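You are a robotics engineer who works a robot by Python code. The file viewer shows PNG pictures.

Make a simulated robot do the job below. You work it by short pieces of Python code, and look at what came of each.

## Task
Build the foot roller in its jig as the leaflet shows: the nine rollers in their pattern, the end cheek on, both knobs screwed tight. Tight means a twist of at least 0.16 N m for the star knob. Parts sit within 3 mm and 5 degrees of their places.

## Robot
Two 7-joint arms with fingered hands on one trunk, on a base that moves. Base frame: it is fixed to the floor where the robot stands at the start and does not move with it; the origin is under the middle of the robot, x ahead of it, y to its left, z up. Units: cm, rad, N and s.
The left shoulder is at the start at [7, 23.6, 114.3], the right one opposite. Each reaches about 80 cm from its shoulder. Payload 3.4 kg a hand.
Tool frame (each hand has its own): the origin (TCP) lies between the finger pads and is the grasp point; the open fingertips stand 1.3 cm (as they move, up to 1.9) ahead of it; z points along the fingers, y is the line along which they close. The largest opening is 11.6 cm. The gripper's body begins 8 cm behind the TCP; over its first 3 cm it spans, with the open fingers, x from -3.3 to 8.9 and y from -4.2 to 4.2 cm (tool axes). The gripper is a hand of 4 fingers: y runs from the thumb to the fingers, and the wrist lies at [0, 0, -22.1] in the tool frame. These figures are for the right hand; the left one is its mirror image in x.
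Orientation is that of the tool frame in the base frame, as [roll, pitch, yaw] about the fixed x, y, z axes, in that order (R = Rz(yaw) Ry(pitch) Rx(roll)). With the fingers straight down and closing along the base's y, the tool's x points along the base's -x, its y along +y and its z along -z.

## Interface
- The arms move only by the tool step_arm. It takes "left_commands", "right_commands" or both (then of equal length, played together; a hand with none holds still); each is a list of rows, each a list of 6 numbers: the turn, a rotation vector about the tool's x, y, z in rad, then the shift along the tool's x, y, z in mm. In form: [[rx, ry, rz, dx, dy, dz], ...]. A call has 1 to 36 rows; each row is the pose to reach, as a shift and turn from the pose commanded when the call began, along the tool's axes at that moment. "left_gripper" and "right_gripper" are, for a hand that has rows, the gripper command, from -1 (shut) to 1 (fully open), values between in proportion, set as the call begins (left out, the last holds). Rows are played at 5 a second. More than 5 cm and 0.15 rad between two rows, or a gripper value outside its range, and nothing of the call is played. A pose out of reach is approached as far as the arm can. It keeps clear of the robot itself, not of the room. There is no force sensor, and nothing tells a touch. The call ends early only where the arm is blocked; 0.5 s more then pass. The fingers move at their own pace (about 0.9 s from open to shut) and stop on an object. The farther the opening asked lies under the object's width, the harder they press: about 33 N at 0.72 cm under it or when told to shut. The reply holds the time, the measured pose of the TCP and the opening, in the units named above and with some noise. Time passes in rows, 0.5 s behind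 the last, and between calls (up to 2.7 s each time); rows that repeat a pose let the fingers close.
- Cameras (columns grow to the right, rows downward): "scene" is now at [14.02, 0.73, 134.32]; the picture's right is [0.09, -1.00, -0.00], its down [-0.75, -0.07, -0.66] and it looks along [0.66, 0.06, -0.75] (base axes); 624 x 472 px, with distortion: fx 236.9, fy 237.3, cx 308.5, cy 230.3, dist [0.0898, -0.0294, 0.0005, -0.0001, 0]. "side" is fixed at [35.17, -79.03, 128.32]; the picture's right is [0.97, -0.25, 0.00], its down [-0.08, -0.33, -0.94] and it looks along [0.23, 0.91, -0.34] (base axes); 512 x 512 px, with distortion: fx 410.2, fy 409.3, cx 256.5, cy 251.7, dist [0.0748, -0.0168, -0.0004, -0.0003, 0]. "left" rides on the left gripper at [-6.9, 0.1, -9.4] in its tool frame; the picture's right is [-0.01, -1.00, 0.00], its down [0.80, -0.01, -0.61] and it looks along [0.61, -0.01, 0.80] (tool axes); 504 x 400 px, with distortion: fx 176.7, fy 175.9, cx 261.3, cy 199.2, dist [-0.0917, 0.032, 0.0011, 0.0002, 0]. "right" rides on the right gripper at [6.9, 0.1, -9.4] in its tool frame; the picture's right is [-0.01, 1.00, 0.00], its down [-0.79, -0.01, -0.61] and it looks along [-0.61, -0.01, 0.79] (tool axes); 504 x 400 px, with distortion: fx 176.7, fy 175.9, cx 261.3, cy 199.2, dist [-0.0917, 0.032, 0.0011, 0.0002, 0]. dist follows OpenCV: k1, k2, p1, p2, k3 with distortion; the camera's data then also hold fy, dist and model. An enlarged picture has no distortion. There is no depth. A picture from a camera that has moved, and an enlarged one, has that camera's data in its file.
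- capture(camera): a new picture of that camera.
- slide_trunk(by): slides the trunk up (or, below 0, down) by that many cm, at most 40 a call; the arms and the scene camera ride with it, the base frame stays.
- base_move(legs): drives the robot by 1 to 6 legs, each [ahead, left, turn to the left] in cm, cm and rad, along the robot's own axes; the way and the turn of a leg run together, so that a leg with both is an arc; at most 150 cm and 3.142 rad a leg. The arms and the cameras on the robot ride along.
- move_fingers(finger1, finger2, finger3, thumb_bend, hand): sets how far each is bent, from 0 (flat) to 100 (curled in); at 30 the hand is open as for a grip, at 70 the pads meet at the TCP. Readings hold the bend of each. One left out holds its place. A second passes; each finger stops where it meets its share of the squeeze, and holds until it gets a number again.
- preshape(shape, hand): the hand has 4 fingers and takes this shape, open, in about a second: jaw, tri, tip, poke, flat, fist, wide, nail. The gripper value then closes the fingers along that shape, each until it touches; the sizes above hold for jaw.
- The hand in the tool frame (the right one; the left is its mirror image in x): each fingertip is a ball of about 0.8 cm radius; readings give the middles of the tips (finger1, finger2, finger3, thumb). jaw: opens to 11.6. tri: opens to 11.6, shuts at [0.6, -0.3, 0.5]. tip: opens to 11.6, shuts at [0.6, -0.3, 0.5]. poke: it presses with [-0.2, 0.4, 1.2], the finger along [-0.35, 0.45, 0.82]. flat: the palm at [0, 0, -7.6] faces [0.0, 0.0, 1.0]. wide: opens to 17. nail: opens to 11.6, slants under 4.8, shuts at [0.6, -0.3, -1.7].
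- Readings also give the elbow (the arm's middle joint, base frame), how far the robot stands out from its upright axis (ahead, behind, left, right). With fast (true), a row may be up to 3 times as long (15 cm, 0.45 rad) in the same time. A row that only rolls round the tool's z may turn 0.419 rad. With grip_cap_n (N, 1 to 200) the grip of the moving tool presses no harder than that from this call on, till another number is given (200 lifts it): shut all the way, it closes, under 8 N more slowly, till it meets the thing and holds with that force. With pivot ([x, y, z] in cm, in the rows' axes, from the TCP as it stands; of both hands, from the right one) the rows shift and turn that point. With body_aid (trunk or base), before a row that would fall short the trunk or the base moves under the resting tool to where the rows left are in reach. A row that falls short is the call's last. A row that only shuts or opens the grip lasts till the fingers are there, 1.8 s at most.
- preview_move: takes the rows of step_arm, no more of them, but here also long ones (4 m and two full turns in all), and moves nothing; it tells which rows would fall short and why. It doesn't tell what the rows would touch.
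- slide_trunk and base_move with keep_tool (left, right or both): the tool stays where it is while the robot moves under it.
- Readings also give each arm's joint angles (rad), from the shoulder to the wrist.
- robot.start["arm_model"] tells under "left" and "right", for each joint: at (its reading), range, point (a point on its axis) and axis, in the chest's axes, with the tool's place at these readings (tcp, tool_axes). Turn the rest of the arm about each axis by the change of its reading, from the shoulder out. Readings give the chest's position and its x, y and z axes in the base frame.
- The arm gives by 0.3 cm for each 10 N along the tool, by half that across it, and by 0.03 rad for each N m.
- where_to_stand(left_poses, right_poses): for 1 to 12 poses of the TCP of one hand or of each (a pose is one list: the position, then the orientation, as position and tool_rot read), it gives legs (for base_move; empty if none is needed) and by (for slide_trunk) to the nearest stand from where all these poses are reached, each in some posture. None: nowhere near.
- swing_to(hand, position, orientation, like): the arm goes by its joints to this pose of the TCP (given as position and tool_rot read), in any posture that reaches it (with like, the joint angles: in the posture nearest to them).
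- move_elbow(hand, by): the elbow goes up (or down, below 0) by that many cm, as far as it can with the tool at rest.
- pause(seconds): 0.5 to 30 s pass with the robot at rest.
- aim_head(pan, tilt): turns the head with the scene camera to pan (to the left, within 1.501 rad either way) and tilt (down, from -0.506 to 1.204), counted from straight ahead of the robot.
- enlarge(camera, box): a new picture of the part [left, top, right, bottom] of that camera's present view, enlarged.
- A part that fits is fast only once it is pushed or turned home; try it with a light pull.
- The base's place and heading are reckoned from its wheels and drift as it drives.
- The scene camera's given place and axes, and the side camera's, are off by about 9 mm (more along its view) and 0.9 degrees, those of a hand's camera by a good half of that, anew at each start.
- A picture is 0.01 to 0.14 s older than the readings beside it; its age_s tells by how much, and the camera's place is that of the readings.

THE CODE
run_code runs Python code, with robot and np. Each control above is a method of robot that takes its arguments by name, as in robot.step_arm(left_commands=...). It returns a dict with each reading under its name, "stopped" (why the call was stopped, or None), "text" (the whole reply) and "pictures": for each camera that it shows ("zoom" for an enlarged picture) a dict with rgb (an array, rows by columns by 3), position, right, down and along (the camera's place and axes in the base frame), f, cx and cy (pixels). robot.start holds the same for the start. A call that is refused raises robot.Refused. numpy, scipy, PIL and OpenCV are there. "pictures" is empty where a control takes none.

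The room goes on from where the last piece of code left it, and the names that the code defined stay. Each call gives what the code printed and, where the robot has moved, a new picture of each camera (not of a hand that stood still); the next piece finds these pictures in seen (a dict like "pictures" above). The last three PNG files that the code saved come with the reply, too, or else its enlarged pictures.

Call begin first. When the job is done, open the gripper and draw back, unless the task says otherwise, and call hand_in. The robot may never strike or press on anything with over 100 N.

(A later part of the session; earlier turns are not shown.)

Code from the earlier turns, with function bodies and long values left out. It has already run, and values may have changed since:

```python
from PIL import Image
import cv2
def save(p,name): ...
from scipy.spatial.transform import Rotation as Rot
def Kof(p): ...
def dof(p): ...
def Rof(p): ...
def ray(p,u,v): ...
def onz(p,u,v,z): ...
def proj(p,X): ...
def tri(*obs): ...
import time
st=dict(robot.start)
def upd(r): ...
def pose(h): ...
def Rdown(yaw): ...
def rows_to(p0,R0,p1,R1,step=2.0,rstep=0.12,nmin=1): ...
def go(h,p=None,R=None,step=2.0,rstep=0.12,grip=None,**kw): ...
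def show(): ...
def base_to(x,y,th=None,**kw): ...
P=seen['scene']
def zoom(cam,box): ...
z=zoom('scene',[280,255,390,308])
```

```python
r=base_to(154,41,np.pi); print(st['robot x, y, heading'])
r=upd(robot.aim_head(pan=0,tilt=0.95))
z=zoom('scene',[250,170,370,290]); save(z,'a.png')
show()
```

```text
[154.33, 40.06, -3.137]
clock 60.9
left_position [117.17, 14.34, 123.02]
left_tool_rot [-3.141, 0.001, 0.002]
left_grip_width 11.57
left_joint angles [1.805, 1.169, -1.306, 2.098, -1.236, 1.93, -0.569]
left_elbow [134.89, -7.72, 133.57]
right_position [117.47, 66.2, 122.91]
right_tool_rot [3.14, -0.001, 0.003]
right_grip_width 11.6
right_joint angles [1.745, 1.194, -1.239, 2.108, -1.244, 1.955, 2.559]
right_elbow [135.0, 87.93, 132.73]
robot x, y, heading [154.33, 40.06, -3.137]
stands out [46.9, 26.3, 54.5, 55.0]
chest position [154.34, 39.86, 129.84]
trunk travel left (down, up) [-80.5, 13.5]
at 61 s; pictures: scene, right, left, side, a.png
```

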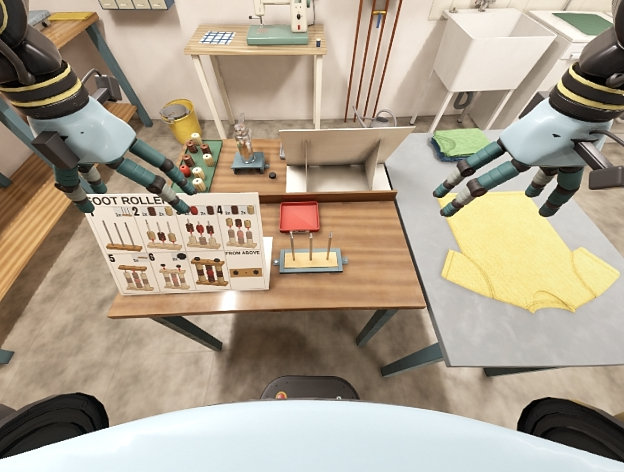

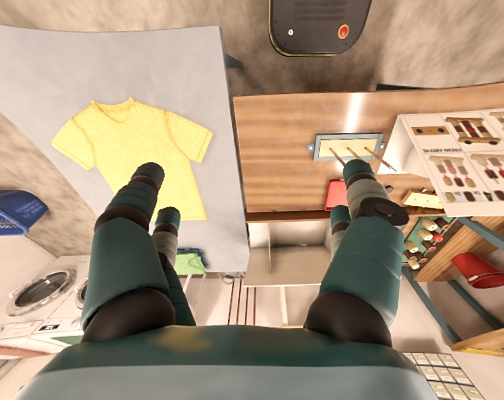

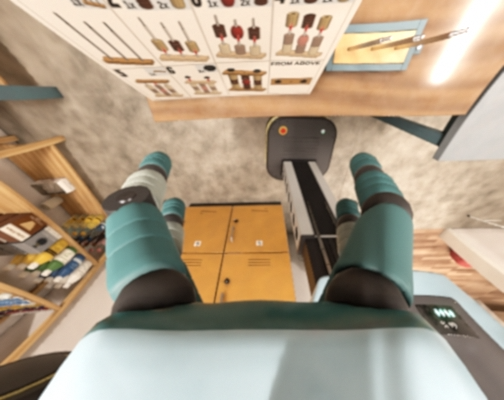

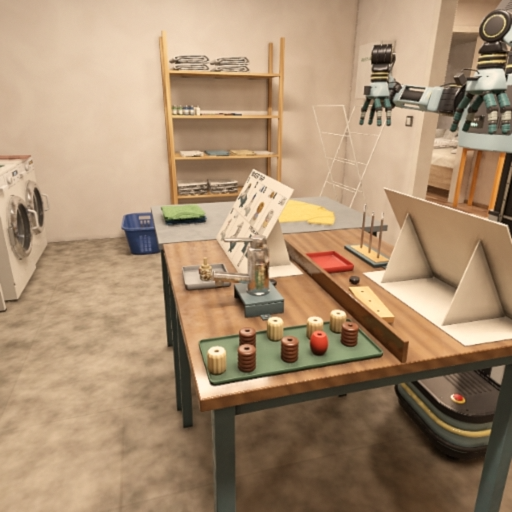

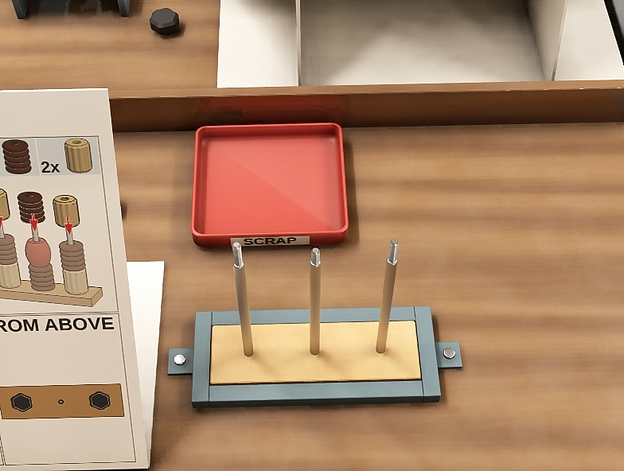

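```python
r=go('right',[110,50,116],Rdown(np.pi/2),step=2.5)
r=go('right',[107,42,108],Rdown(np.pi/2),step=2)
show()
c=robot.capture(camera='right'); print(c.keys()); print(c['text'])
z=robot.enlarge(camera='right',box=[180,40,340,200]); print(z.keys()); z=z['pictures']['zoom']; print({k:v for k,v in z.items() if k!='rgb'},z['rgb'].shape); save(z,'a.png')
```

```text
clock 66.7
left_position [117.2, 14.22, 122.94]
left_tool_rot [3.141, 0.0, 0.001]
left_grip_width 11.57
left_joint angles [1.808, 1.169, -1.304, 2.098, -1.23, 1.934, -0.567]
left_elbow [134.75, -7.85, 133.41]
right_position [107.17, 42.01, 107.98]
right_tool_rot [3.138, 0.005, 1.576]
right_grip_width 11.6
right_joint angles [1.522, 0.333, -1.494, 1.548, -1.616, 1.625, 1.208]
right_elbow [120.57, 69.87, 128.77]
robot x, y, heading [154.33, 40.06, -3.137]
stands out [55.0, 26.3, 54.6, 36.0]
chest position [154.08, 39.86, 129.71]
trunk travel left (down, up) [-80.5, 13.5]
dict_keys(['stopped', 'text', 'taken', 'pictures'])
taken
dict_keys(['stopped', 'text', '2.30 times; it has an f, cx and cy of its own', 'pictures'])
{'position': array([107.09,  49.13, 117.24]), 'right': array([ 1., -0.,  0.]), 'down': array([-0.  , -0.79,  0.61]), 'along': array([ 0.  , -0.61, -0.79]), 'f': 405.7, 'cx': 255.3, 'cy': 393.6, 'age_s': 0.09} (396, 504, 3)
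at 67 s; pictures: scene, right, side, a.png
```

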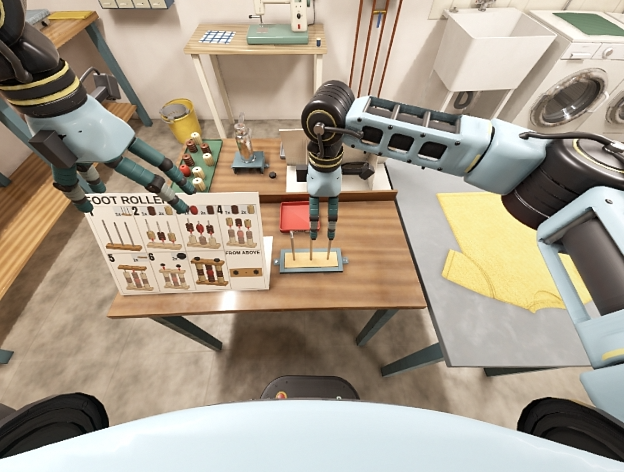

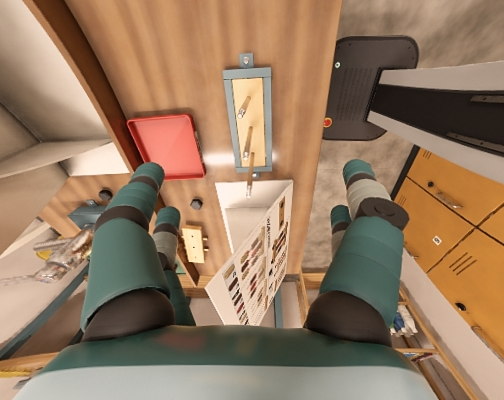

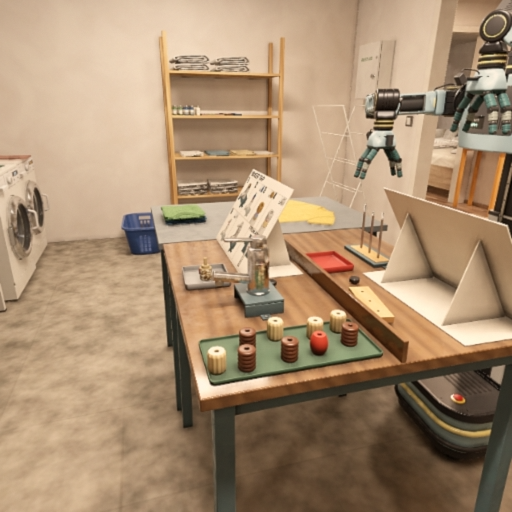

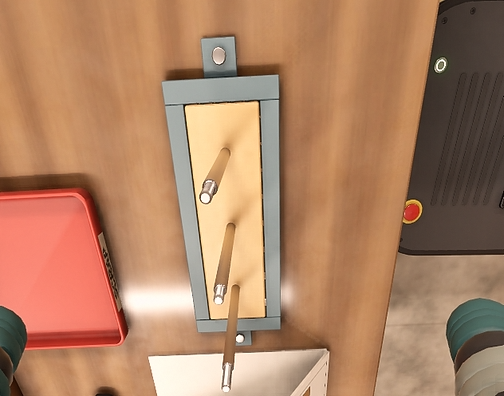

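```python
np.set_printoptions(precision=4)
for i in range(5):
    p=robot.capture(camera='right')['pictures']['right']
    r=upd(robot.pause(seconds=0.5))
    P_,R_=pose('right')
    print(p['position'],p['along'],p['right'],'|',r['right_position'],r['right_tool_rot'],r['right_joint angles'],r['chest position'], R_.T@(p['position']-P_))
np.set_printoptions(precision=2)
```

```text
[107.09  49.13 117.24] [ 0.0007 -0.6104 -0.7921] [ 1.     -0.0027  0.003 ] | [107.14, 41.99, 107.99] [3.138, 0.005, 1.576] [1.522, 0.333, -1.494, 1.548, -1.616, 1.625, 1.208] [154.06, 39.83, 129.71] [ 7.0938  0.0205 -9.2856]
[107.07  49.11 117.25] [ 0.0003 -0.6104 -0.7921] [ 1.     -0.0028  0.0026] | [107.14, 41.99, 107.99] [3.138, 0.005, 1.576] [1.522, 0.333, -1.494, 1.548, -1.616, 1.625, 1.208] [154.06, 39.82, 129.71] [ 7.0739  0.0004 -9.2955]
[107.07  49.11 117.25] [ 0.0003 -0.6104 -0.7921] [ 1.     -0.0029  0.0026] | [107.15, 41.99, 107.99] [3.138, 0.005, 1.576] [1.522, 0.333, -1.494, 1.548, -1.616, 1.625, 1.208] [154.07, 39.83, 129.71] [ 7.0739 -0.0096 -9.2956]
[107.08  49.11 117.25] [ 0.0003 -0.6104 -0.7921] [ 1.     -0.0029  0.0026] | [107.15, 41.99, 107.99] [3.138, 0.005, 1.576] [1.522, 0.333, -1.494, 1.548, -1.616, 1.625, 1.208] [154.07, 39.83, 129.71] [ 7.0739  0.0004 -9.2955]
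[107.08  49.11 117.25] [ 0.0003 -0.6104 -0.7921] [ 1.     -0.0028  0.0026] | [107.15, 41.99, 107.99] [3.138, 0.005, 1.576] [1.522, 0.333, -1.494, 1.548, -1.616, 1.625, 1.208] [154.07, 39.83, 129.71] [ 7.0739  0.0004 -9.2955]
at 69 s; pictures: scene, side
```

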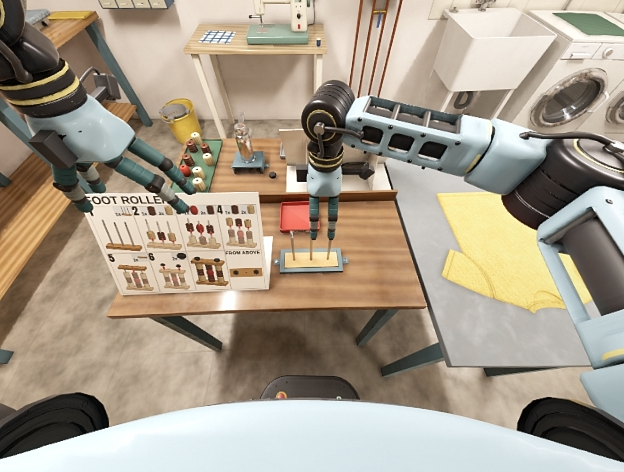

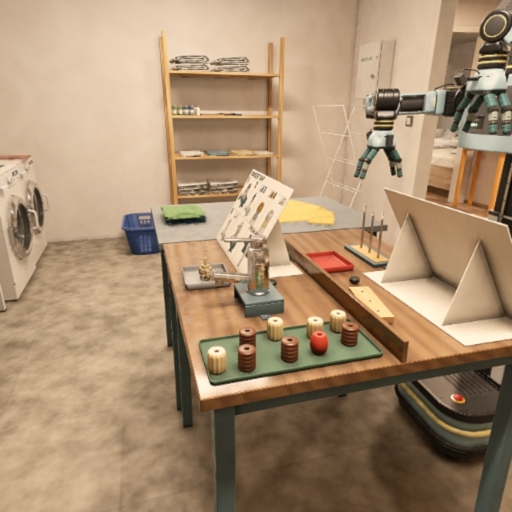

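```python
def cap(cam): return robot.capture(camera=cam)['pictures'][cam]
def tilt(yaw,ax,ay): return Rdown(yaw)@Rot.from_rotvec([ax,ay,0]).as_matrix()
calR=[]
poses=[([107,44,108],1.57,0,0),([103,46,106],1.57,0,0),([111,46,106],1.57,0,0),([107,40,112],1.57,0,0),([107,44,106],1.57,0,0.3),([107,46,108],1.57,0.25,0.15),([107,46,108],1.57,-0.25,0.15),
([107,44,108],0.9,0,0.1),([105,42,108],0.2,0,0.1),([105,42,112],0.2,0.2,0.3),([107,44,110],1.2,0,0.3),([107,44,108],2.2,0,0.1),([109,42,108],2.9,0,0.1),([109,42,112],3.1,-0.15,0.25),([109,44,110],3.6,0,0.2),([107,46,110],2.4,0.2,0.3),([107,44,106],1.57,0,0)]
for p,yaw,ax,ay in poses:
    r=go('right',p,tilt(yaw,ax,ay),step=1.5,rstep=0.12)
    if r.get('stopped'): break
    r=upd(robot.pause(seconds=0.6))
    c=cap('right'); P_,R_=pose('right')
    calR.append(dict(pic=c,P=P_,R=R_,q=st['right_joint angles'],scene=cap('scene')))
    print(P_, R_.T@(c['position']-P_), Rot.from_matrix(R_.T@Rof(c)).as_rotvec()*100, st['right_joint angles'][5:])
```

```text
[107.12  44.13 107.94] [ 6.96 -0.13 -9.34] [-50.79 -51.13 152.06] [1.628, 1.201]
[102.91  45.88 106.11] [ 7.06 -0.03 -9.39] [-50.91 -51.19 151.65] [1.59, 1.042]
[110.76  45.95 105.9 ] [ 7.05  0.18 -9.43] [-50.93 -51.48 152.05] [1.583, 1.292]
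[107.26  40.03 112.04] [ 7.04  0.16 -9.48] [-50.92 -51.45 151.79] [1.684, 1.23]
[106.87  44.17 106.2 ] [ 6.94  0.11 -9.21] [-50.73 -51.23 151.87] [1.777, 1.229]
[106.96  45.77 107.86] [ 7.13  0.14 -9.36] [-50.96 -51.16 152.01] [1.62, 1.382]
[106.96  46.01 108.08] [ 6.94  0.1  -9.39] [-50.8  -51.32 151.83] [1.82, 1.033]
[107.12  44.18 107.94] [ 6.86  0.16 -9.28] [-50.48 -51.66 151.98] [1.662, 1.845]
[105.05  41.77 107.93] [ 6.91 -0.09 -9.33] [-50.96 -51.44 151.92] [1.639, 2.443]
[104.76  42.07 112.06] [ 7.04 -0.07 -9.36] [-50.88 -51.43 151.7 ] [1.922, 2.299]
[107.1   44.07 109.93] [ 7.02  0.08 -9.36] [-51.15 -51.33 151.88] [1.778, 1.51]
[107.08  44.04 108.04] [ 6.96  0.09 -9.38] [-50.95 -51.32 152.01] [1.538, 0.634]
[109.02  41.97 108.07] [ 6.94  0.12 -9.31] [-50.7  -51.17 151.76] [1.496, 0.031]
[108.83  42.01 111.86] [ 6.79  0.22 -9.37] [-51.04 -51.52 151.92] [1.611, -0.079]
[109.1   44.08 110.08] [ 6.92  0.   -9.38] [-50.8  -51.39 151.62] [1.401, -0.653]
[107.03  45.81 109.93] [ 6.9   0.18 -9.37] [-51.13 -51.46 151.9 ] [1.499, 0.618]
[107.02  44.1  106.16] [ 6.93  0.   -9.29] [-50.81 -51.2  151.75] [1.527, 1.194]
at 108 s; pictures: scene, right, side
```

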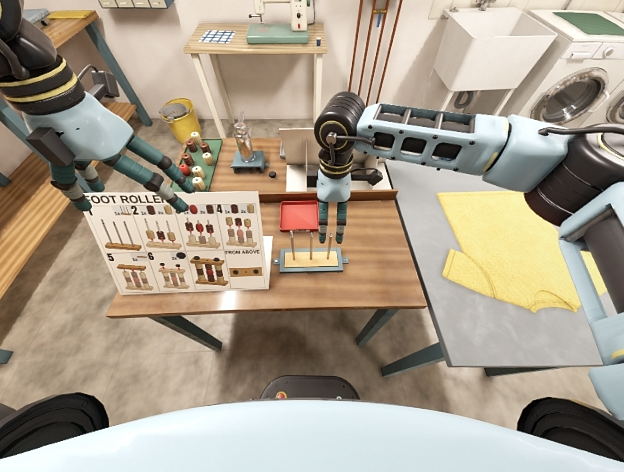

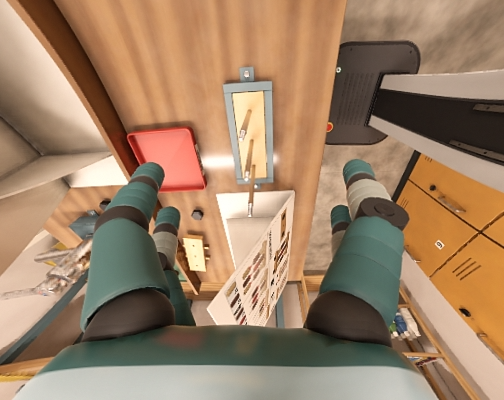

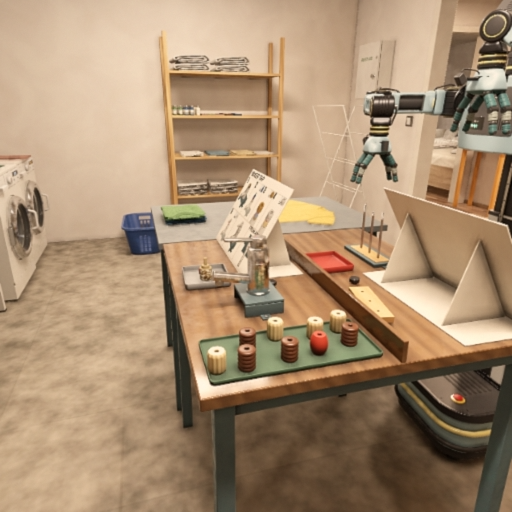

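```python
from scipy.optimize import least_squares
def handmask(imgs):
    A=np.stack([cv2.GaussianBlur(np.asarray(i).astype(np.float32),(0,0),1) for i in imgs]); 
    m=np.ones(A.shape[1:3],np.uint8)*255
    cv2.fillPoly(m,[np.array([[0,400],[0,375],[75,335],[85,230],[130,155],[172,152],[186,215],[205,315],[298,315],[325,210],[338,152],[380,150],[415,210],[410,340],[450,400]])],0)
    return m
def tracks_from(pics,mask,up=2,ratio=0.8,gate=0.02,minlen=4):
    sift=cv2.SIFT_create(contrastThreshold=0.02)
    F=[]
    for p in pics:
        g=cv2.cvtColor(np.asarray(p['rgb']).astype(np.uint8),cv2.COLOR_RGB2GRAY)
        g=cv2.resize(g,None,fx=up,fy=up,interpolation=cv2.INTER_CUBIC); m=None if mask is None else cv2.resize(mask,None,fx=up,fy=up,interpolation=cv2.INTER_NEAREST)
        k,d=sift.detectAndCompute(g,m)
        uv=(np.array([q.pt for q in k])-0.25+0.5)/up-0.5
        n=cv2.undistortPointsIter(uv[:,None,:],Kof(p),dof(p),None,None,(3,50,1e-9))[:,0]
        n=np.c_[n,np.ones(len(n))]; F.append((uv,d,n))
    par={}
    def find(a):
        while par.setdefault(a,a)!=a: par[a]=par[par[a]]; a=par[a]
        return a
    bf=cv2.BFMatcher()
    for i in range(len(pics)):
        for j in range(i+1,len(pics)):
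            ms=bf.knnMatch(F[i][1],F[j][1],k=2)
            t=np.array(pics[j]['position'])-np.array(pics[i]['position'])
            if np.linalg.norm(t)<1: continue
            for m,n in ms:
                if m.distance<ratio*n.distance and m.distance<220:
                    a=Rof(pics[i])@F[i][2][m.queryIdx]; b=Rof(pics[j])@F[j][2][m.trainIdx]; a=a/np.linalg.norm(a); b=b/np.linalg.norm(b)
                    nn=np.cross(t,a); nn/=np.linalg.norm(nn)
                    if abs(nn@b)<gate*2: par[find((i,m.queryIdx))]=find((j,m.trainIdx))
    G={}
    for a in list(par): G.setdefault(find(a),[]).append(a)
    T=[]
    for g in G.values():
        if len(g)>=minlen and len(set(i for i,_ in g))==len(g):
            T.append([(i,F[i][2][k]) for i,k in g])
    return T
def solve_mount(camposes,T,f,x0=np.zeros(6),verbose=True,maxd=80):
    Cs=np.array([c for c,_ in camposes]); Rs=np.array([r for _,r in camposes])
    def prep(T):
        return np.array([i for t in T for i,_ in t]),np.array([k for k,t in enumerate(T) for _ in t]),np.array([n for t in T for _,n in t]),len(T)
    def res(x,D,full=False):
        ci,pi,N,n=D
        dR=Rot.from_rotvec(x[3:6]).as_matrix(); C=Cs+Rs@x[:3]; R=Rs@dR
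        if len(x)>6:
            e=x[6:].reshape(-1,6); C=C+e[:,:3]; R=Rot.from_rotvec(e[:,3:]).as_matrix()@R
        d=np.einsum('nij,nj->ni',R[ci],N); d/=np.linalg.norm(d,axis=1)[:,None]
        M=np.eye(3)-d[:,:,None]*d[:,None,:]
        A=np.zeros((n,3,3)); b=np.zeros((n,3)); np.add.at(A,pi,M); np.add.at(b,pi,np.einsum('nij,nj->ni',M,C[ci]))
        X=np.linalg.solve(A+1e-9*np.eye(3),b[...,None])[...,0]
        c=np.einsum('nji,nj->ni',R[ci],X[pi]-C[ci])
        r=(c[:,:2]/c[:,2:]-N[:,:2])*f
        return (r,X,c[:,2]) if full else r.ravel()
    x=x0.copy()
    for thr in (8,3,1.5,1.0):
        D=prep(T); r,X,zc=res(x,D,True); e=np.linalg.norm(r,axis=1)
        mx=np.zeros(len(T)); np.maximum.at(mx,D[1],e); zm=np.full(len(T),1e9); np.minimum.at(zm,D[1],zc)
        T2=[t for t,m,z in zip(T,mx,zm) if m<thr and 8<z<maxd]; D=prep(T2)
        s=least_squares(res,x,args=(D,),loss='soft_l1',f_scale=0.3,x_scale=[1,1,1,.02,.02,.02]); x=s.x
        if verbose: print(thr,len(T2),len(D[0]),'rms',np.sqrt(np.mean(res(x,D)**2)).round(3),x[:3].round(3),np.degrees(x[3:]).round(3))
    return x,T2,D,res
t0=time.time()
picsR=[c['pic'] for c in calR]; maskR=handmask([p['rgb'] for p in picsR])
TR=tracks_from(picsR,maskR); print(len(TR),time.time()-t0)
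xR,TR2,DR,resR=solve_mount([(np.array(p['position']),Rof(p)) for p in picsR],TR,177)
# same with the TCP readings
Mp=np.mean([c['R'].T@(c['pic']['position']-c['P']) for c in calR],0); MR=Rot.from_matrix([c['R'].T@Rof(c['pic']) for c in calR]).mean().as_matrix()
print(Mp,MR)
_=solve_mount([(c['P']+c['R']@Mp,c['R']@MR) for c in calR],TR,177)
```

```text
441 31.712229013442993
8 283 1657 rms 0.937 [ 0.71 -0.08 -0.14] [ 0.46 -0.34  0.12]
3 247 1466 rms 0.589 [ 0.73 -0.07 -0.13] [ 0.47 -0.36  0.1 ]
1.5 186 1071 rms 0.437 [ 0.71 -0.07 -0.14] [ 0.47 -0.34  0.1 ]
1.0 125 692 rms 0.351 [ 0.7  -0.08 -0.16] [ 0.46 -0.32  0.1 ]
[ 6.96  0.07 -9.36] [[-0.01 -0.79 -0.61]
 [ 1.   -0.01 -0.01]
 [-0.   -0.61  0.79]]
8 283 1658 rms 0.95 [ 0.64 -0.01 -0.12] [ 0.39 -0.14 -0.28]
3 246 1458 rms 0.585 [ 0.65 -0.01 -0.11] [ 0.4  -0.15 -0.31]
1.5 188 1073 rms 0.437 [ 0.63  0.01 -0.11] [ 0.42 -0.1  -0.32]
1.0 115 622 rms 0.345 [ 0.63 -0.07 -0.08] [ 0.32 -0.11 -0.31]
at 108 s; pictures: none, as the robot has not moved
```

```python
def refine(cal,T,x0,f=177,sp=0.06,sr=0.0012,thr=2.0):
    Mp=np.mean([c['R'].T@(c['pic']['position']-c['P']) for c in cal],0); MR=Rot.from_matrix([c['R'].T@Rof(c['pic']) for c in cal]).mean().as_matrix()
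    A=[(np.array(c['pic']['position']),Rot.from_matrix(Rof(c['pic'])).as_matrix()) for c in cal]; B=[(c['P']+c['R']@Mp,c['R']@MR) for c in cal]
    AB=[((a[0]+b[0])/2,Rot.from_matrix([a[1],b[1]]).mean().as_matrix()) for a,b in zip(A,B)]
    _,_,_,res=solve_mount(AB,T,f,x0,verbose=False)
    def prep(T): return np.array([i for t in T for i,_ in t]),np.array([k for k,t in enumerate(T) for _ in t]),np.array([n for t in T for _,n in t]),len(T)
    x=np.r_[x0,np.zeros(6*len(cal))]
    w=np.tile([1/sp]*3+[1/sr]*3,len(cal))
    for th in (thr*1.5,thr,thr*0.6):
        D=prep(T); r,X,zc=res(x,D,True); e=np.linalg.norm(r,axis=1)
        mx=np.zeros(len(T)); np.maximum.at(mx,D[1],e); zm=np.full(len(T),1e9); np.minimum.at(zm,D[1],zc)
        T2=[t for t,m,z in zip(T,mx,zm) if m<th and 8<z<300]; D=prep(T2)
        def fun(x):
            r=res(x,D)/0.3; r=np.sign(r)*np.sqrt(2*(np.sqrt(1+r*r)-1))
            return np.r_[r,x[6:]*w]
        s=least_squares(fun,x,x_scale=np.r_[[.1]*3,[.002]*3,1/w],max_nfev=15); x=s.x
        print(len(T2),'rms',np.sqrt(np.mean(res(x,D)**2)).round(3),x[:3].round(3),np.degrees(x[3:6]).round(3))
    cov=np.linalg.inv(s.jac.T@s.jac); print('sd',np.sqrt(np.diag(cov))[:3].round(3),np.degrees(np.sqrt(np.diag(cov))[3:6]).round(3))
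    e=x[6:].reshape(-1,6)
    for nm,S in(('cam',A),('tcp',B),('mean',AB)):
        d=np.array([ab[0]+ee[:3]-s_[0] for ab,ee,s_ in zip(AB,e,S)])
        dr=np.array([Rot.from_matrix(Rot.from_rotvec(ee[3:]).as_matrix()@ab[1]@s_[1].T).as_rotvec() for ab,ee,s_ in zip(AB,e,S)])
        print(nm,'pos sd mm',d.std(0)*10,'rot sd mrad',dr.std(0)*1000)
    return x,Mp,MR,AB
t0=time.time()
xRf,MpR,MRR,ABR=refine(calR,TR,xR); print(time.time()-t0)
```

```text
335 rms 0.482 [ 0.64 -0.05 -0.15] [ 0.39 -0.31  0.21]
305 rms 0.384 [ 0.63 -0.07 -0.09] [ 0.4  -0.27  0.14]
246 rms 0.269 [ 0.63 -0.09 -0.1 ] [ 0.37 -0.26  0.13]
sd [0.03 0.05 0.11] [0.03 0.06 0.1 ]
cam pos sd mm [0.56 0.51 0.56] rot sd mrad [0.84 1.1  0.83]
tcp pos sd mm [0.63 0.69 0.48] rot sd mrad [0.9  1.04 1.27]
mean pos sd mm [0.39 0.47 0.42] rot sd mrad [0.61 0.84 0.81]
8.981889009475708
at 108 s; pictures: none, as the robot has not moved
```

```python
MOUNT={}
def setmount(h,x,Mp,MR):
    MRo=Rot.from_matrix(MR).as_matrix()
    MOUNT[h]=dict(x=x[:6].copy(),Mp=Mp,MR=MRo,p=Mp+MRo@x[:3],R=MRo@Rot.from_rotvec(x[3:6]).as_matrix())
setmount('right',xRf,MpR,MRR); print(MOUNT['right']['p'])
def toolpose_from(pic,h):
    m=MOUNT[h]; R=Rot.from_matrix(Rof(pic)).as_matrix()@m['MR'].T; return np.array(pic['position'])-R@m['Mp'],R
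def withpose(pic,C,R):
    q=dict(pic); q['position']=np.array(C); q['right'],q['down'],q['along']=R[:,0],R[:,1],R[:,2]; return q
def attool(pic,h,P,R):
    m=MOUNT[h]; return withpose(pic,P+R@m['p'],R@m['R'])
def intool(pic,h): return attool(pic,h,np.zeros(3),np.eye(3))
def est_pose(h,pic=None):
    if pic is None: pic=cap(h)
    P1,R1=toolpose_from(pic,h); P2,R2=pose(h)
    return (P1+P2)/2,Rot.from_matrix([R1,R2]).mean().as_matrix()
def hcap(h):
    pic=cap(h); P,R=est_pose(h,pic); q=attool(pic,h,P,R); q['tool']=(P,R); return q
def hzoom(h,box,ref):
    z=zoom(h,box); q=withpose(z,ref['position'],Rof(ref)); q['tool']=ref.get('tool'); return q
def zoom_at(h,ref,X,half=42):
    u,v=proj(ref,X); W,H=(504,400) if h in('left','right') else ((624,472) if h=='scene' else (512,512))
    hw=half; hh=half*H/W
    u=min(max(u,hw),W-hw); v=min(max(v,hh),H-hh)
    return hzoom(h,[u-hw,v-hh,u+hw,v+hh],ref)
def tile(ps,name,cols=2,scale=1):
    ims=[np.asarray(p['rgb'] if isinstance(p,dict) else p).astype(np.uint8) for p in ps]
    H=max(i.shape[0] for i in ims); W=max(i.shape[1] for i in ims); rows=(len(ims)+cols-1)//cols
    out=np.zeros((H*rows,W*cols,3),np.uint8)
    for k,i in enumerate(ims): out[(k//cols)*H:(k//cols)*H+i.shape[0],(k%cols)*W:(k%cols)*W+i.shape[1]]=i
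    if scale!=1: out=cv2.resize(out,None,fx=scale,fy=scale,interpolation=cv2.INTER_CUBIC)
    Image.fromarray(out).save(name)
p0=attool(calR[0]['pic'],'right',calR[0]['P'],calR[0]['R'])
cur=hcap('right')
for uv in [(241,136),(244,177),(249,215)]: print(onz(cur,*uv,98.5))
for uv in [(251,107),(252,140),(252,167)]: print(onz(cur,*uv,82))
zs=[hzoom('right',[u-42,v-33,u+42,v+33],cur) for u,v in [(241,136),(244,177),(249,212)]]
tile(zs,'a.png')
```

```text
[ 7.09  0.71 -9.38]
[105.66  45.99  98.5 ]
[105.62  41.44  98.5 ]
[105.85  35.76  98.5 ]
[105.81  45.97  82.  ]
[105.73  40.09  82.  ]
[105.47  34.32  82.  ]
at 108 s; pictures: a.png
```

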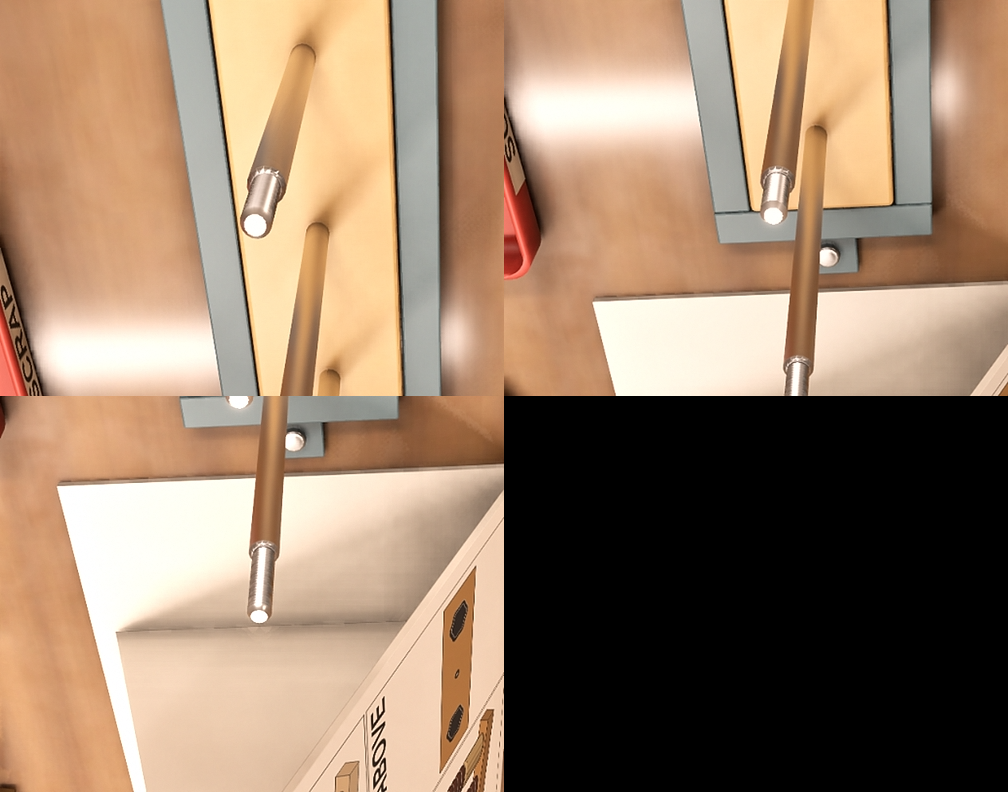

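```python
def find_disc(z,X,rad=0.2,search=0.7,dbg=None):
    # bright flat top of a rod near the predicted point X (base frame of picture z)
    im=np.asarray(z['rgb']).astype(np.float32); g=im.min(2)
    u,v=proj(z,X); dist=(np.array(X)-z['position'])@z['along']; s=z['f']/dist
    t=np.linspace(0,2*np.pi,40,endpoint=False); circ=np.c_[np.cos(t),np.sin(t),0*t]
    e1=proj(z,X+rad*circ)-[u,v]; e2=proj(z,X+rad*1.5*circ)-[u,v]
    n=int(np.abs(e2).max()+3); k1=np.zeros((2*n+1,2*n+1),np.uint8); k2=k1.copy()
    cv2.fillPoly(k1,[np.round((e1+n)*16).astype(np.int32)],255,cv2.LINE_AA,4); cv2.fillPoly(k2,[np.round((e2+n)*16).astype(np.int32)],255,cv2.LINE_AA,4)
    k1=k1/255.; k2=np.clip(k2/255.-k1,0,1); K=(k1/k1.sum()-k2/k2.sum()).astype(np.float32)
    sc=cv2.filter2D(g,-1,K)+0.25*cv2.filter2D(g,-1,(k1/k1.sum()).astype(np.float32))
    yy,xx=np.mgrid[:g.shape[0],:g.shape[1]]; sc[(xx-u)**2+(yy-v)**2>(search*s)**2]=-1e3
    j,i=np.unravel_index(sc.argmax(),sc.shape)
    def pk(a,b,c): return 0 if min(a,c)<-500 else 0.5*(a-c)/(a-2*b+c-1e-9)
    try: uu=i+pk(*sc[j,i-1:i+2]); vv=j+pk(*sc[j-1:j+2,i])
    except Exception: uu,vv=i,j
    if dbg is not None:
        d=np.asarray(z['rgb']).copy(); cv2.polylines(d,[np.round((e2*1.3+[uu,vv])*16).astype(np.int32)],True,(0,255,0),1,cv2.LINE_AA,4)
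        a,b=int(np.clip(uu-60,0,d.shape[1]-120)),int(np.clip(vv-60,0,d.shape[0]-120)); dbg.append(d[b:b+120,a:a+120])
    return uu,vv,float(sc[j,i])
tips=np.array([[105.66,46.0,97.5],[105.6,40.2,96.8],[105.6,34.4,97.5]])
tips[0]=onz(zs[0],255,224,97.5); tips[1]=onz(zs[1],268,215,96.8); tips[2]=onz(zs[2],259,220,97.5); print(tips)
print(tri((zs[0],255,224),(attool(calR[1]['pic'],'right',calR[1]['P'],calR[1]['R']),*proj(attool(calR[1]['pic'],'right',calR[1]['P'],calR[1]['R']),tips[0]))))
dbg=[]; obsT=[]
deltas=[[0,0,0],[-40,0,20],[0,30,0],[0,-60,0],[0,30,0],[-40,0,0],[40,0,0],[-40,0,0],[0,0,-20]]
for d in deltas:
    if any(d):
        n=max(2,int(np.linalg.norm(d)/12)); r=upd(robot.step_arm(right_commands=[[0,0,0]+list(np.array(d)*i/n) for i in range(1,n+1)])); r=upd(robot.pause(seconds=0.5))
    cur=hcap('right'); o=[]
    for X in tips:
        z=zoom_at('right',cur,X); o.append((z,)+find_disc(z,X,dbg=dbg,search=1.0)[:2])
    obsT.append(o); print(cur['tool'][0])
tile(dbg,'a.png',cols=9)
for k in range(3): print(tri(*[o[k] for o in obsT]))
```

```text
[[105.5   45.32  97.5 ]
 [105.68  40.1   96.8 ]
 [105.86  34.66  97.5 ]]
(array([105.5 ,  45.32,  97.5 ]), [0.0, 0.0])
[106.99  44.09 106.13]
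[107.05  40.1  104.14]
[110.03  40.07 104.07]
[104.07  40.07 103.97]
[107.    40.17 104.17]
[107.05  36.1  104.16]
[107.08  40.17 104.09]
[107.01  36.06 103.97]
[107.    36.11 106.08]
(array([105.61,  45.51,  97.29]), [0.3, 0.22, 0.5, 0.27, 0.19, 0.2, 0.24, 0.21, 0.38])
(array([105.66,  39.87,  96.33]), [0.04, 0.04, 0.03, 0.01, 0.03, 0.04, 0.05, 0.02, 0.03])
(array([105.85,  34.55,  97.34]), [0.03, 0.04, 0.04, 0.03, 0.03, 0.06, 0.05, 0.02, 0.02])
at 121 s; pictures: scene, right, side, a.png
```

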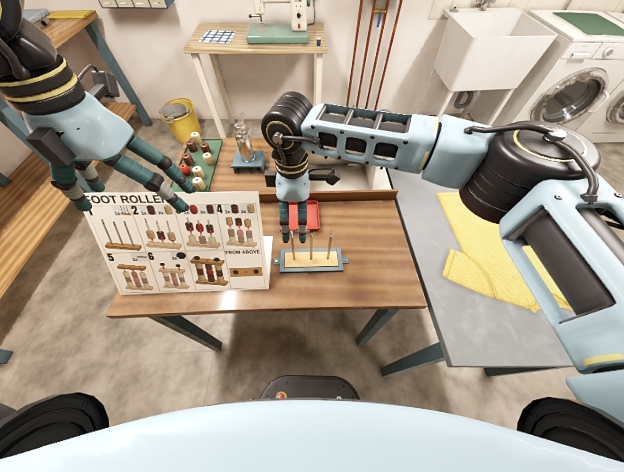

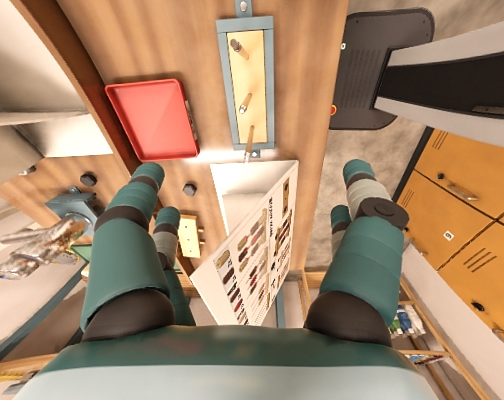

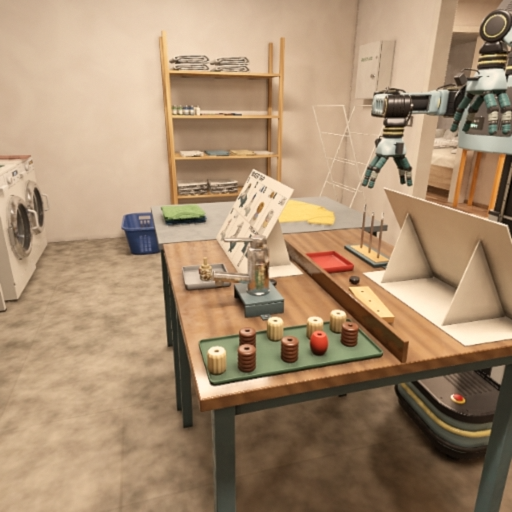

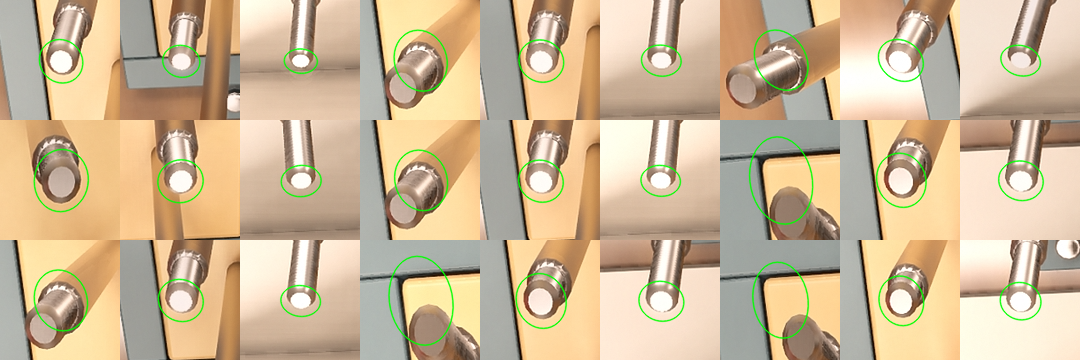

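```python
tips=np.array([[105.47,45.19,97.34],[105.66,39.87,96.33],[105.85,34.55,97.34]])
r=go('right',[110,45,120],step=2.5)
r=go('right',[117,68,122],Rdown(np.pi/2),step=3)
r=go('left',[110,42,121],Rdown(-np.pi/2),step=2.5)
calL=[]
poses=[([107,44,110],-1.57,0,0),([103,46,106],-1.57,0,0),([111,46,106],-1.57,0,0),([107,40,112],-1.57,0,0),([107,44,106],-1.57,0,-0.3),([107,46,108],-1.57,0.25,-0.15),([107,46,108],-1.57,-0.25,-0.15),
([107,44,108],-2.2,0,-0.1),([105,42,108],-2.6,0,-0.1),([105,42,112],-2.5,0.2,-0.3),([107,44,110],-1.9,0,-0.3),([107,44,108],-0.9,0,-0.1),([109,42,108],-0.2,0,-0.1),([109,42,112],0,0.15,-0.25),([109,44,110],0.6,0,-0.2),([109,44,110],1.3,0,-0.1),([107,46,110],-0.7,-0.2,-0.3),([107,44,106],-1.57,0,0)]
for p,yaw,ax,ay in poses:
    r=go('left',p,tilt(yaw,ax,ay),step=1.5,rstep=0.12)
    if r.get('stopped'): break
    r=upd(robot.pause(seconds=0.6))
    c=cap('left'); P_,R_=pose('left')
    calL.append(dict(pic=c,P=P_,R=R_,q=st['left_joint angles']))
    print(P_, st['left_joint angles'][5:])
```

```text
[107.02  43.9  110.  ] [1.602, -1.908]
[102.97  45.99 106.11] [1.541, -2.07]
[111.    46.03 106.02] [1.524, -1.766]
[106.94  40.06 111.84] [1.621, -1.923]
[107.18  43.85 106.08] [1.309, -1.95]
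[106.85  45.98 108.03] [1.602, -2.114]
[107.04  46.06 107.91] [1.337, -1.696]
[107.04  44.03 108.14] [1.52, -2.587]
[105.2   42.26 107.95] [1.653, -3.002]
[105.26  42.18 108.02] [1.627, -3.0]
[107.07  44.09 110.1 ] [1.497, -2.328]
[106.93  44.03 107.85] [1.531, -1.194]
[108.93  41.92 108.01] [1.581, -0.403]
[109.06  41.92 112.06] [1.504, -0.12]
[109.13  43.97 110.01] [1.717, 0.447]
[108.85  44.1  110.01] [1.761, 1.035]
[107.06  45.89 110.11] [1.477, -0.745]
[107.04  43.98 105.9 ] [1.534, -1.908]
at 172 s; pictures: scene, right, left, side
```

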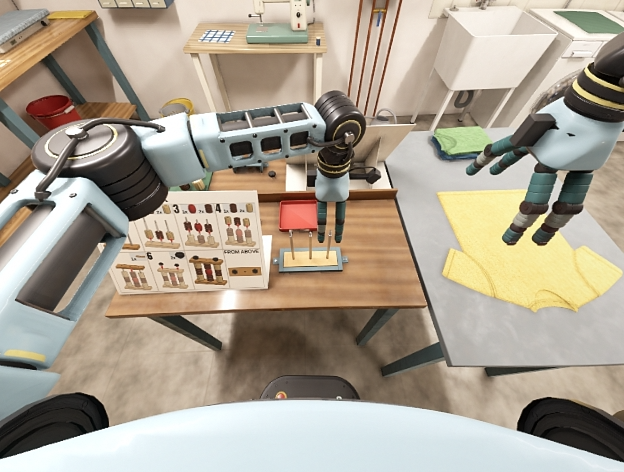

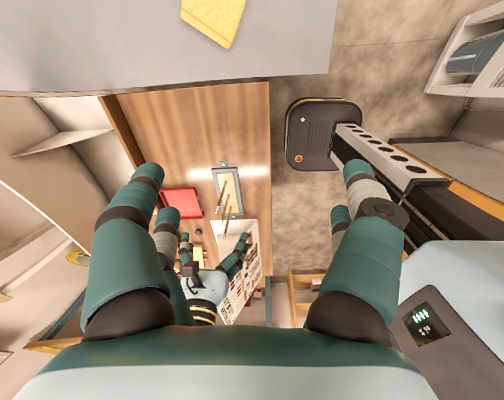

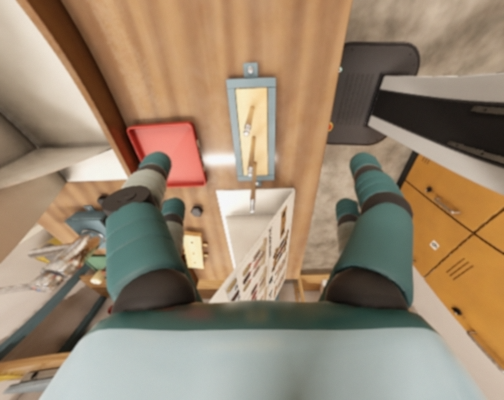

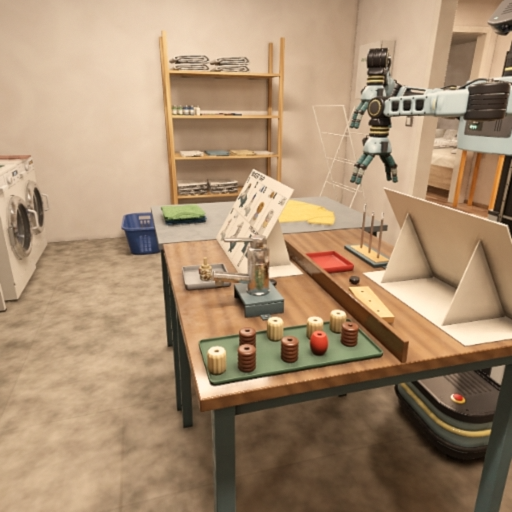

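```python
picsL=[c['pic'] for c in calL]
maskL=np.ones((400,504),np.uint8)*255
cv2.fillPoly(maskL,[np.array([[0,400],[60,340],[100,300],[97,195],[135,148],[175,145],[192,205],[208,295],[318,295],[330,200],[345,145],[385,145],[422,205],[420,320],[490,400]])],0)
TL=tracks_from(picsL,maskL); print(len(TL))
xL,_,_,_=solve_mount([(np.array(p['position']),Rof(p)) for p in picsL],TL,177)
xLf,MpL,MRL,ABL=refine(calL,TL,xL); setmount('left',xLf,MpL,MRL); print(MOUNT['left'])
cur=hcap('left'); dbg=[]; zs=[]
for X in tips:
    z=zoom_at('left',cur,X); u,v,s=find_disc(z,X,dbg=dbg); print(onz(z,u,v,X[2]),X); zs.append(z)
tile(zs+[np.hstack(dbg)],'a.png')
```

```text
272
8 189 1197 rms 1.015 [0.17 0.21 0.06] [-0.02  0.    0.17]
3 159 993 rms 0.532 [0.13 0.2  0.09] [-0.02  0.06  0.15]
1.5 127 760 rms 0.422 [0.12 0.2  0.1 ] [-0.02  0.1   0.11]
1.0 85 454 rms 0.32 [0.17 0.23 0.15] [0.04 0.05 0.08]
209 rms 0.449 [ 0.13  0.31 -0.05] [-0.05  0.02  0.25]
198 rms 0.386 [ 0.12  0.32 -0.06] [-0.05  0.04  0.23]
153 rms 0.27 [ 0.14  0.3  -0.09] [-0.12  0.03  0.23]
sd [0.03 0.06 0.12] [0.03 0.07 0.11]
cam pos sd mm [0.56 0.69 0.59] rot sd mrad [0.72 0.96 0.51]
tcp pos sd mm [0.61 0.61 0.62] rot sd mrad [1.05 0.89 1.3 ]
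mean pos sd mm [0.39 0.27 0.47] rot sd mrad [0.47 0.74 0.74]
{'x': array([ 0.14,  0.3 , -0.09, -0.  ,  0.  ,  0.  ]), 'Mp': array([-6.94,  0.11, -9.46]), 'MR': array([[-0.01,  0.79,  0.61],
       [-1.  , -0.01, -0.01],
       [-0.  , -0.61,  0.79]]), 'p': array([-6.77, -0.03, -9.71]), 'R': array([[-0.01,  0.79,  0.61],
       [-1.  , -0.  , -0.01],
       [-0.  , -0.61,  0.79]])}
[105.53  45.27  97.34] [105.47  45.19  97.34]
[105.69  39.84  96.33] [105.66  39.87  96.33]
[105.88  34.55  97.34] [105.85  34.55  97.34]
at 172 s; pictures: a.png
```

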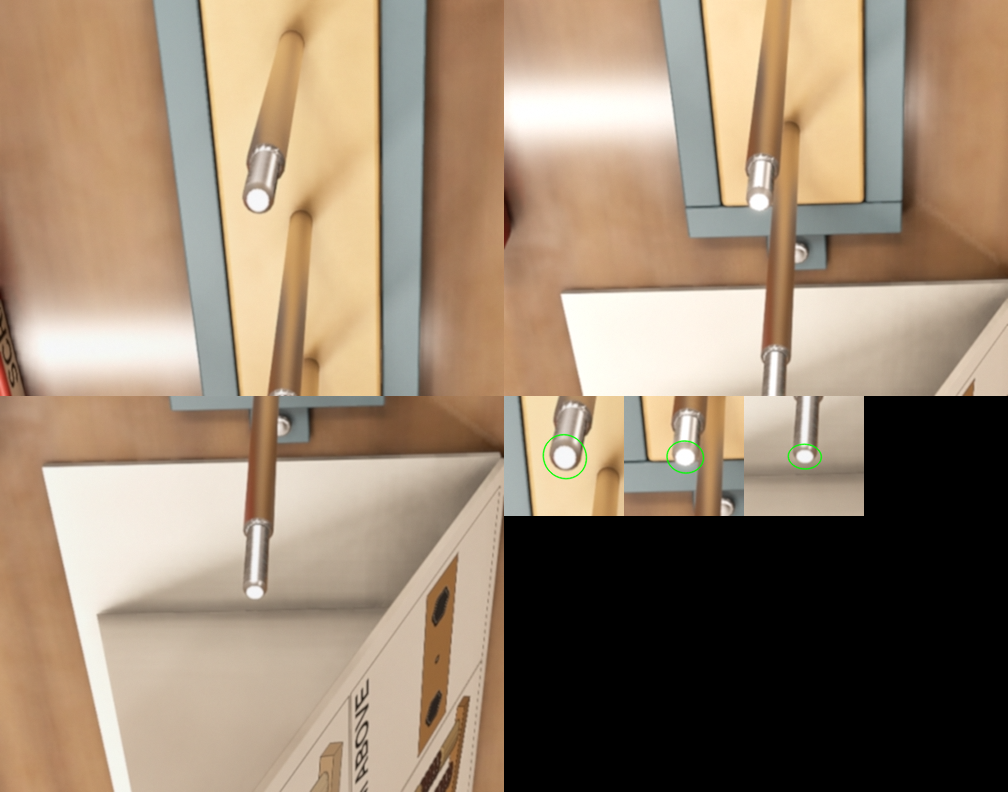

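```python
def zon(p,u,v,xy):
    o,d=ray(p,u,v); t=((np.array(xy)-o[:2])@d[:2])/(d[:2]@d[:2]); return o+t*d
print('C shoulder',zon(zs[0],266,158,tips[0,:2]+[.06,.08]),'C foot',zon(zs[0],291,42,tips[0,:2]+[.06,.08]))
print('B shoulder',zon(zs[1],258,167,tips[1,:2]+[.03,-.03]),'B foot',zon(zs[0],301,219,tips[1,:2]+[.03,-.03]))
print('A shoulder',zon(zs[2],259,130,tips[2,:2]+[.03,0]),'A foot',zon(zs[1],286,130,tips[2,:2]+[.03,0]))
print('dia', np.linalg.norm(onz(zs[0],247,158,95)-onz(zs[0],285,160,95)), np.linalg.norm(onz(zs[0],243,197,97.1)-onz(zs[0],275,199,97.1)))
r=go('left',[107,42,112],Rdown(-np.pi/2))
def gval(w): return float(np.clip(2*w/11.6-1,-1,1))
def grip(h,w=None,val=None,n=5,**kw):
    v=gval(w) if val is None else val
    return upd(robot.step_arm(**{h+'_commands':[[0,0,0,0,0,0]]*n,h+'_gripper':v},**kw))
ims=[]
for w in (3.8,2.1):
    r=grip('left',w); print(st['left_grip_width'],st['left_bend'],st['left_fingertips'])
    ims.append(zoom('side',[335,105,420,190]))
tile(ims,'a.png')
```

```text
C shoulder [105.52  45.27  94.66] C foot [105.53  45.27  81.86]
B shoulder [105.69  39.84  94.75] B foot [105.72  39.84  81.55]
A shoulder [105.9   34.55  94.79] A foot [105.93  34.55  81.87]
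dia 0.7542533678548239 0.5837015971144247
3.8 [57.0, 57.0, 57.0, 56.0] [[-1.84, 2.73, 0.4], [1.89, 2.74, 0.56], [1.95, -2.65, 0.46], [-1.91, -2.75, 0.42]]
2.06 [63.0, 63.0, 63.0, 63.0] [[-1.89, 1.81, 0.47], [1.89, 1.77, 0.42], [1.93, -1.84, 0.35], [-1.9, -1.82, 0.55]]
at 177 s; pictures: scene, left, side, a.png
```

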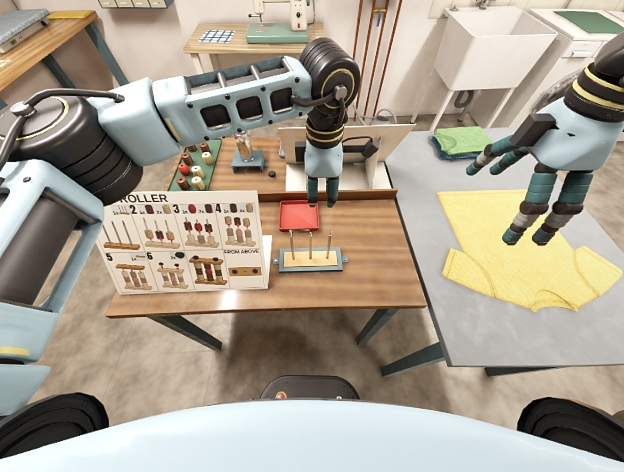

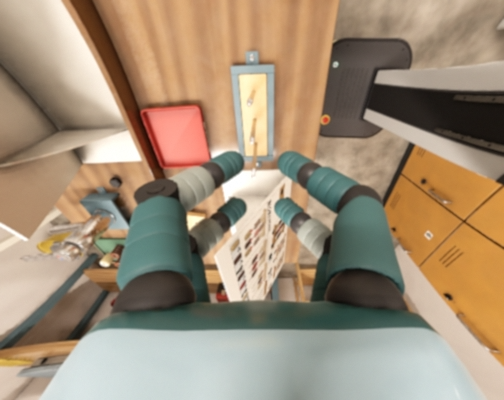

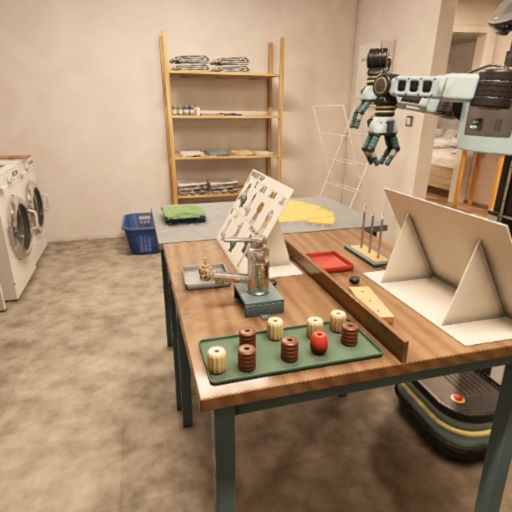

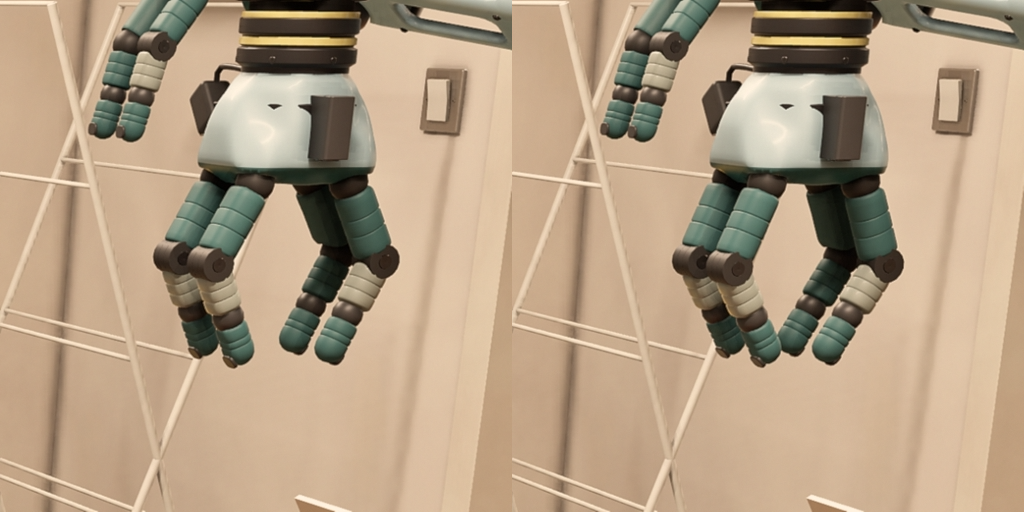

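```python
def rf(a,l,z):
    x,y,t=st['robot x, y, heading']; return np.array([x+a*np.cos(t)-l*np.sin(t),y+a*np.sin(t)+l*np.cos(t),z])
def hd(): return st['robot x, y, heading'][2]
def carry(h,z=123):
    P,R=pose(h)
    if P[2]<z-3: go(h,[P[0],P[1],z-1],step=2.5)
    s=1 if h=='left' else -1
    return go(h,rf(37,s*15,z),Rdown(hd()+s*np.pi/2),step=3)
carry('left'); carry('right'); show()
def to_tray(x=62,y=-56):
    for a in [(162,-62,np.pi),(100,-62,np.pi)]:
        r=base_to(*a)
        if r.get('stopped'): return r
    r=base_to(100,-62,np.pi/2)
    if r.get('stopped'): return r
    r=base_to(x,y,np.pi/2); print(st['robot x, y, heading']); return r
r=to_tray()
```

```text
clock 182.6
left_position [117.53, 24.67, 122.91]
left_tool_rot [-3.141, 0.002, -1.57]
left_grip_width 2.1
left_joint angles [1.861, 0.845, -1.356, 2.061, -1.187, 1.847, -1.852]
left_elbow [128.29, -2.2, 135.73]
right_position [117.35, 54.94, 123.02]
right_tool_rot [-3.141, 0.003, 1.578]
right_grip_width 11.6
right_joint angles [1.895, 0.843, -1.391, 2.053, -1.173, 1.831, 1.278]
right_elbow [128.36, 82.19, 136.54]
robot x, y, heading [154.33, 40.06, -3.137]
stands out [44.8, 26.3, 48.8, 48.7]
chest position [154.18, 39.95, 129.41]
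trunk travel left (down, up) [-80.1, 13.9]
[61.96, -55.67, 1.566]
at 200 s; pictures: scene, right, left, side
```

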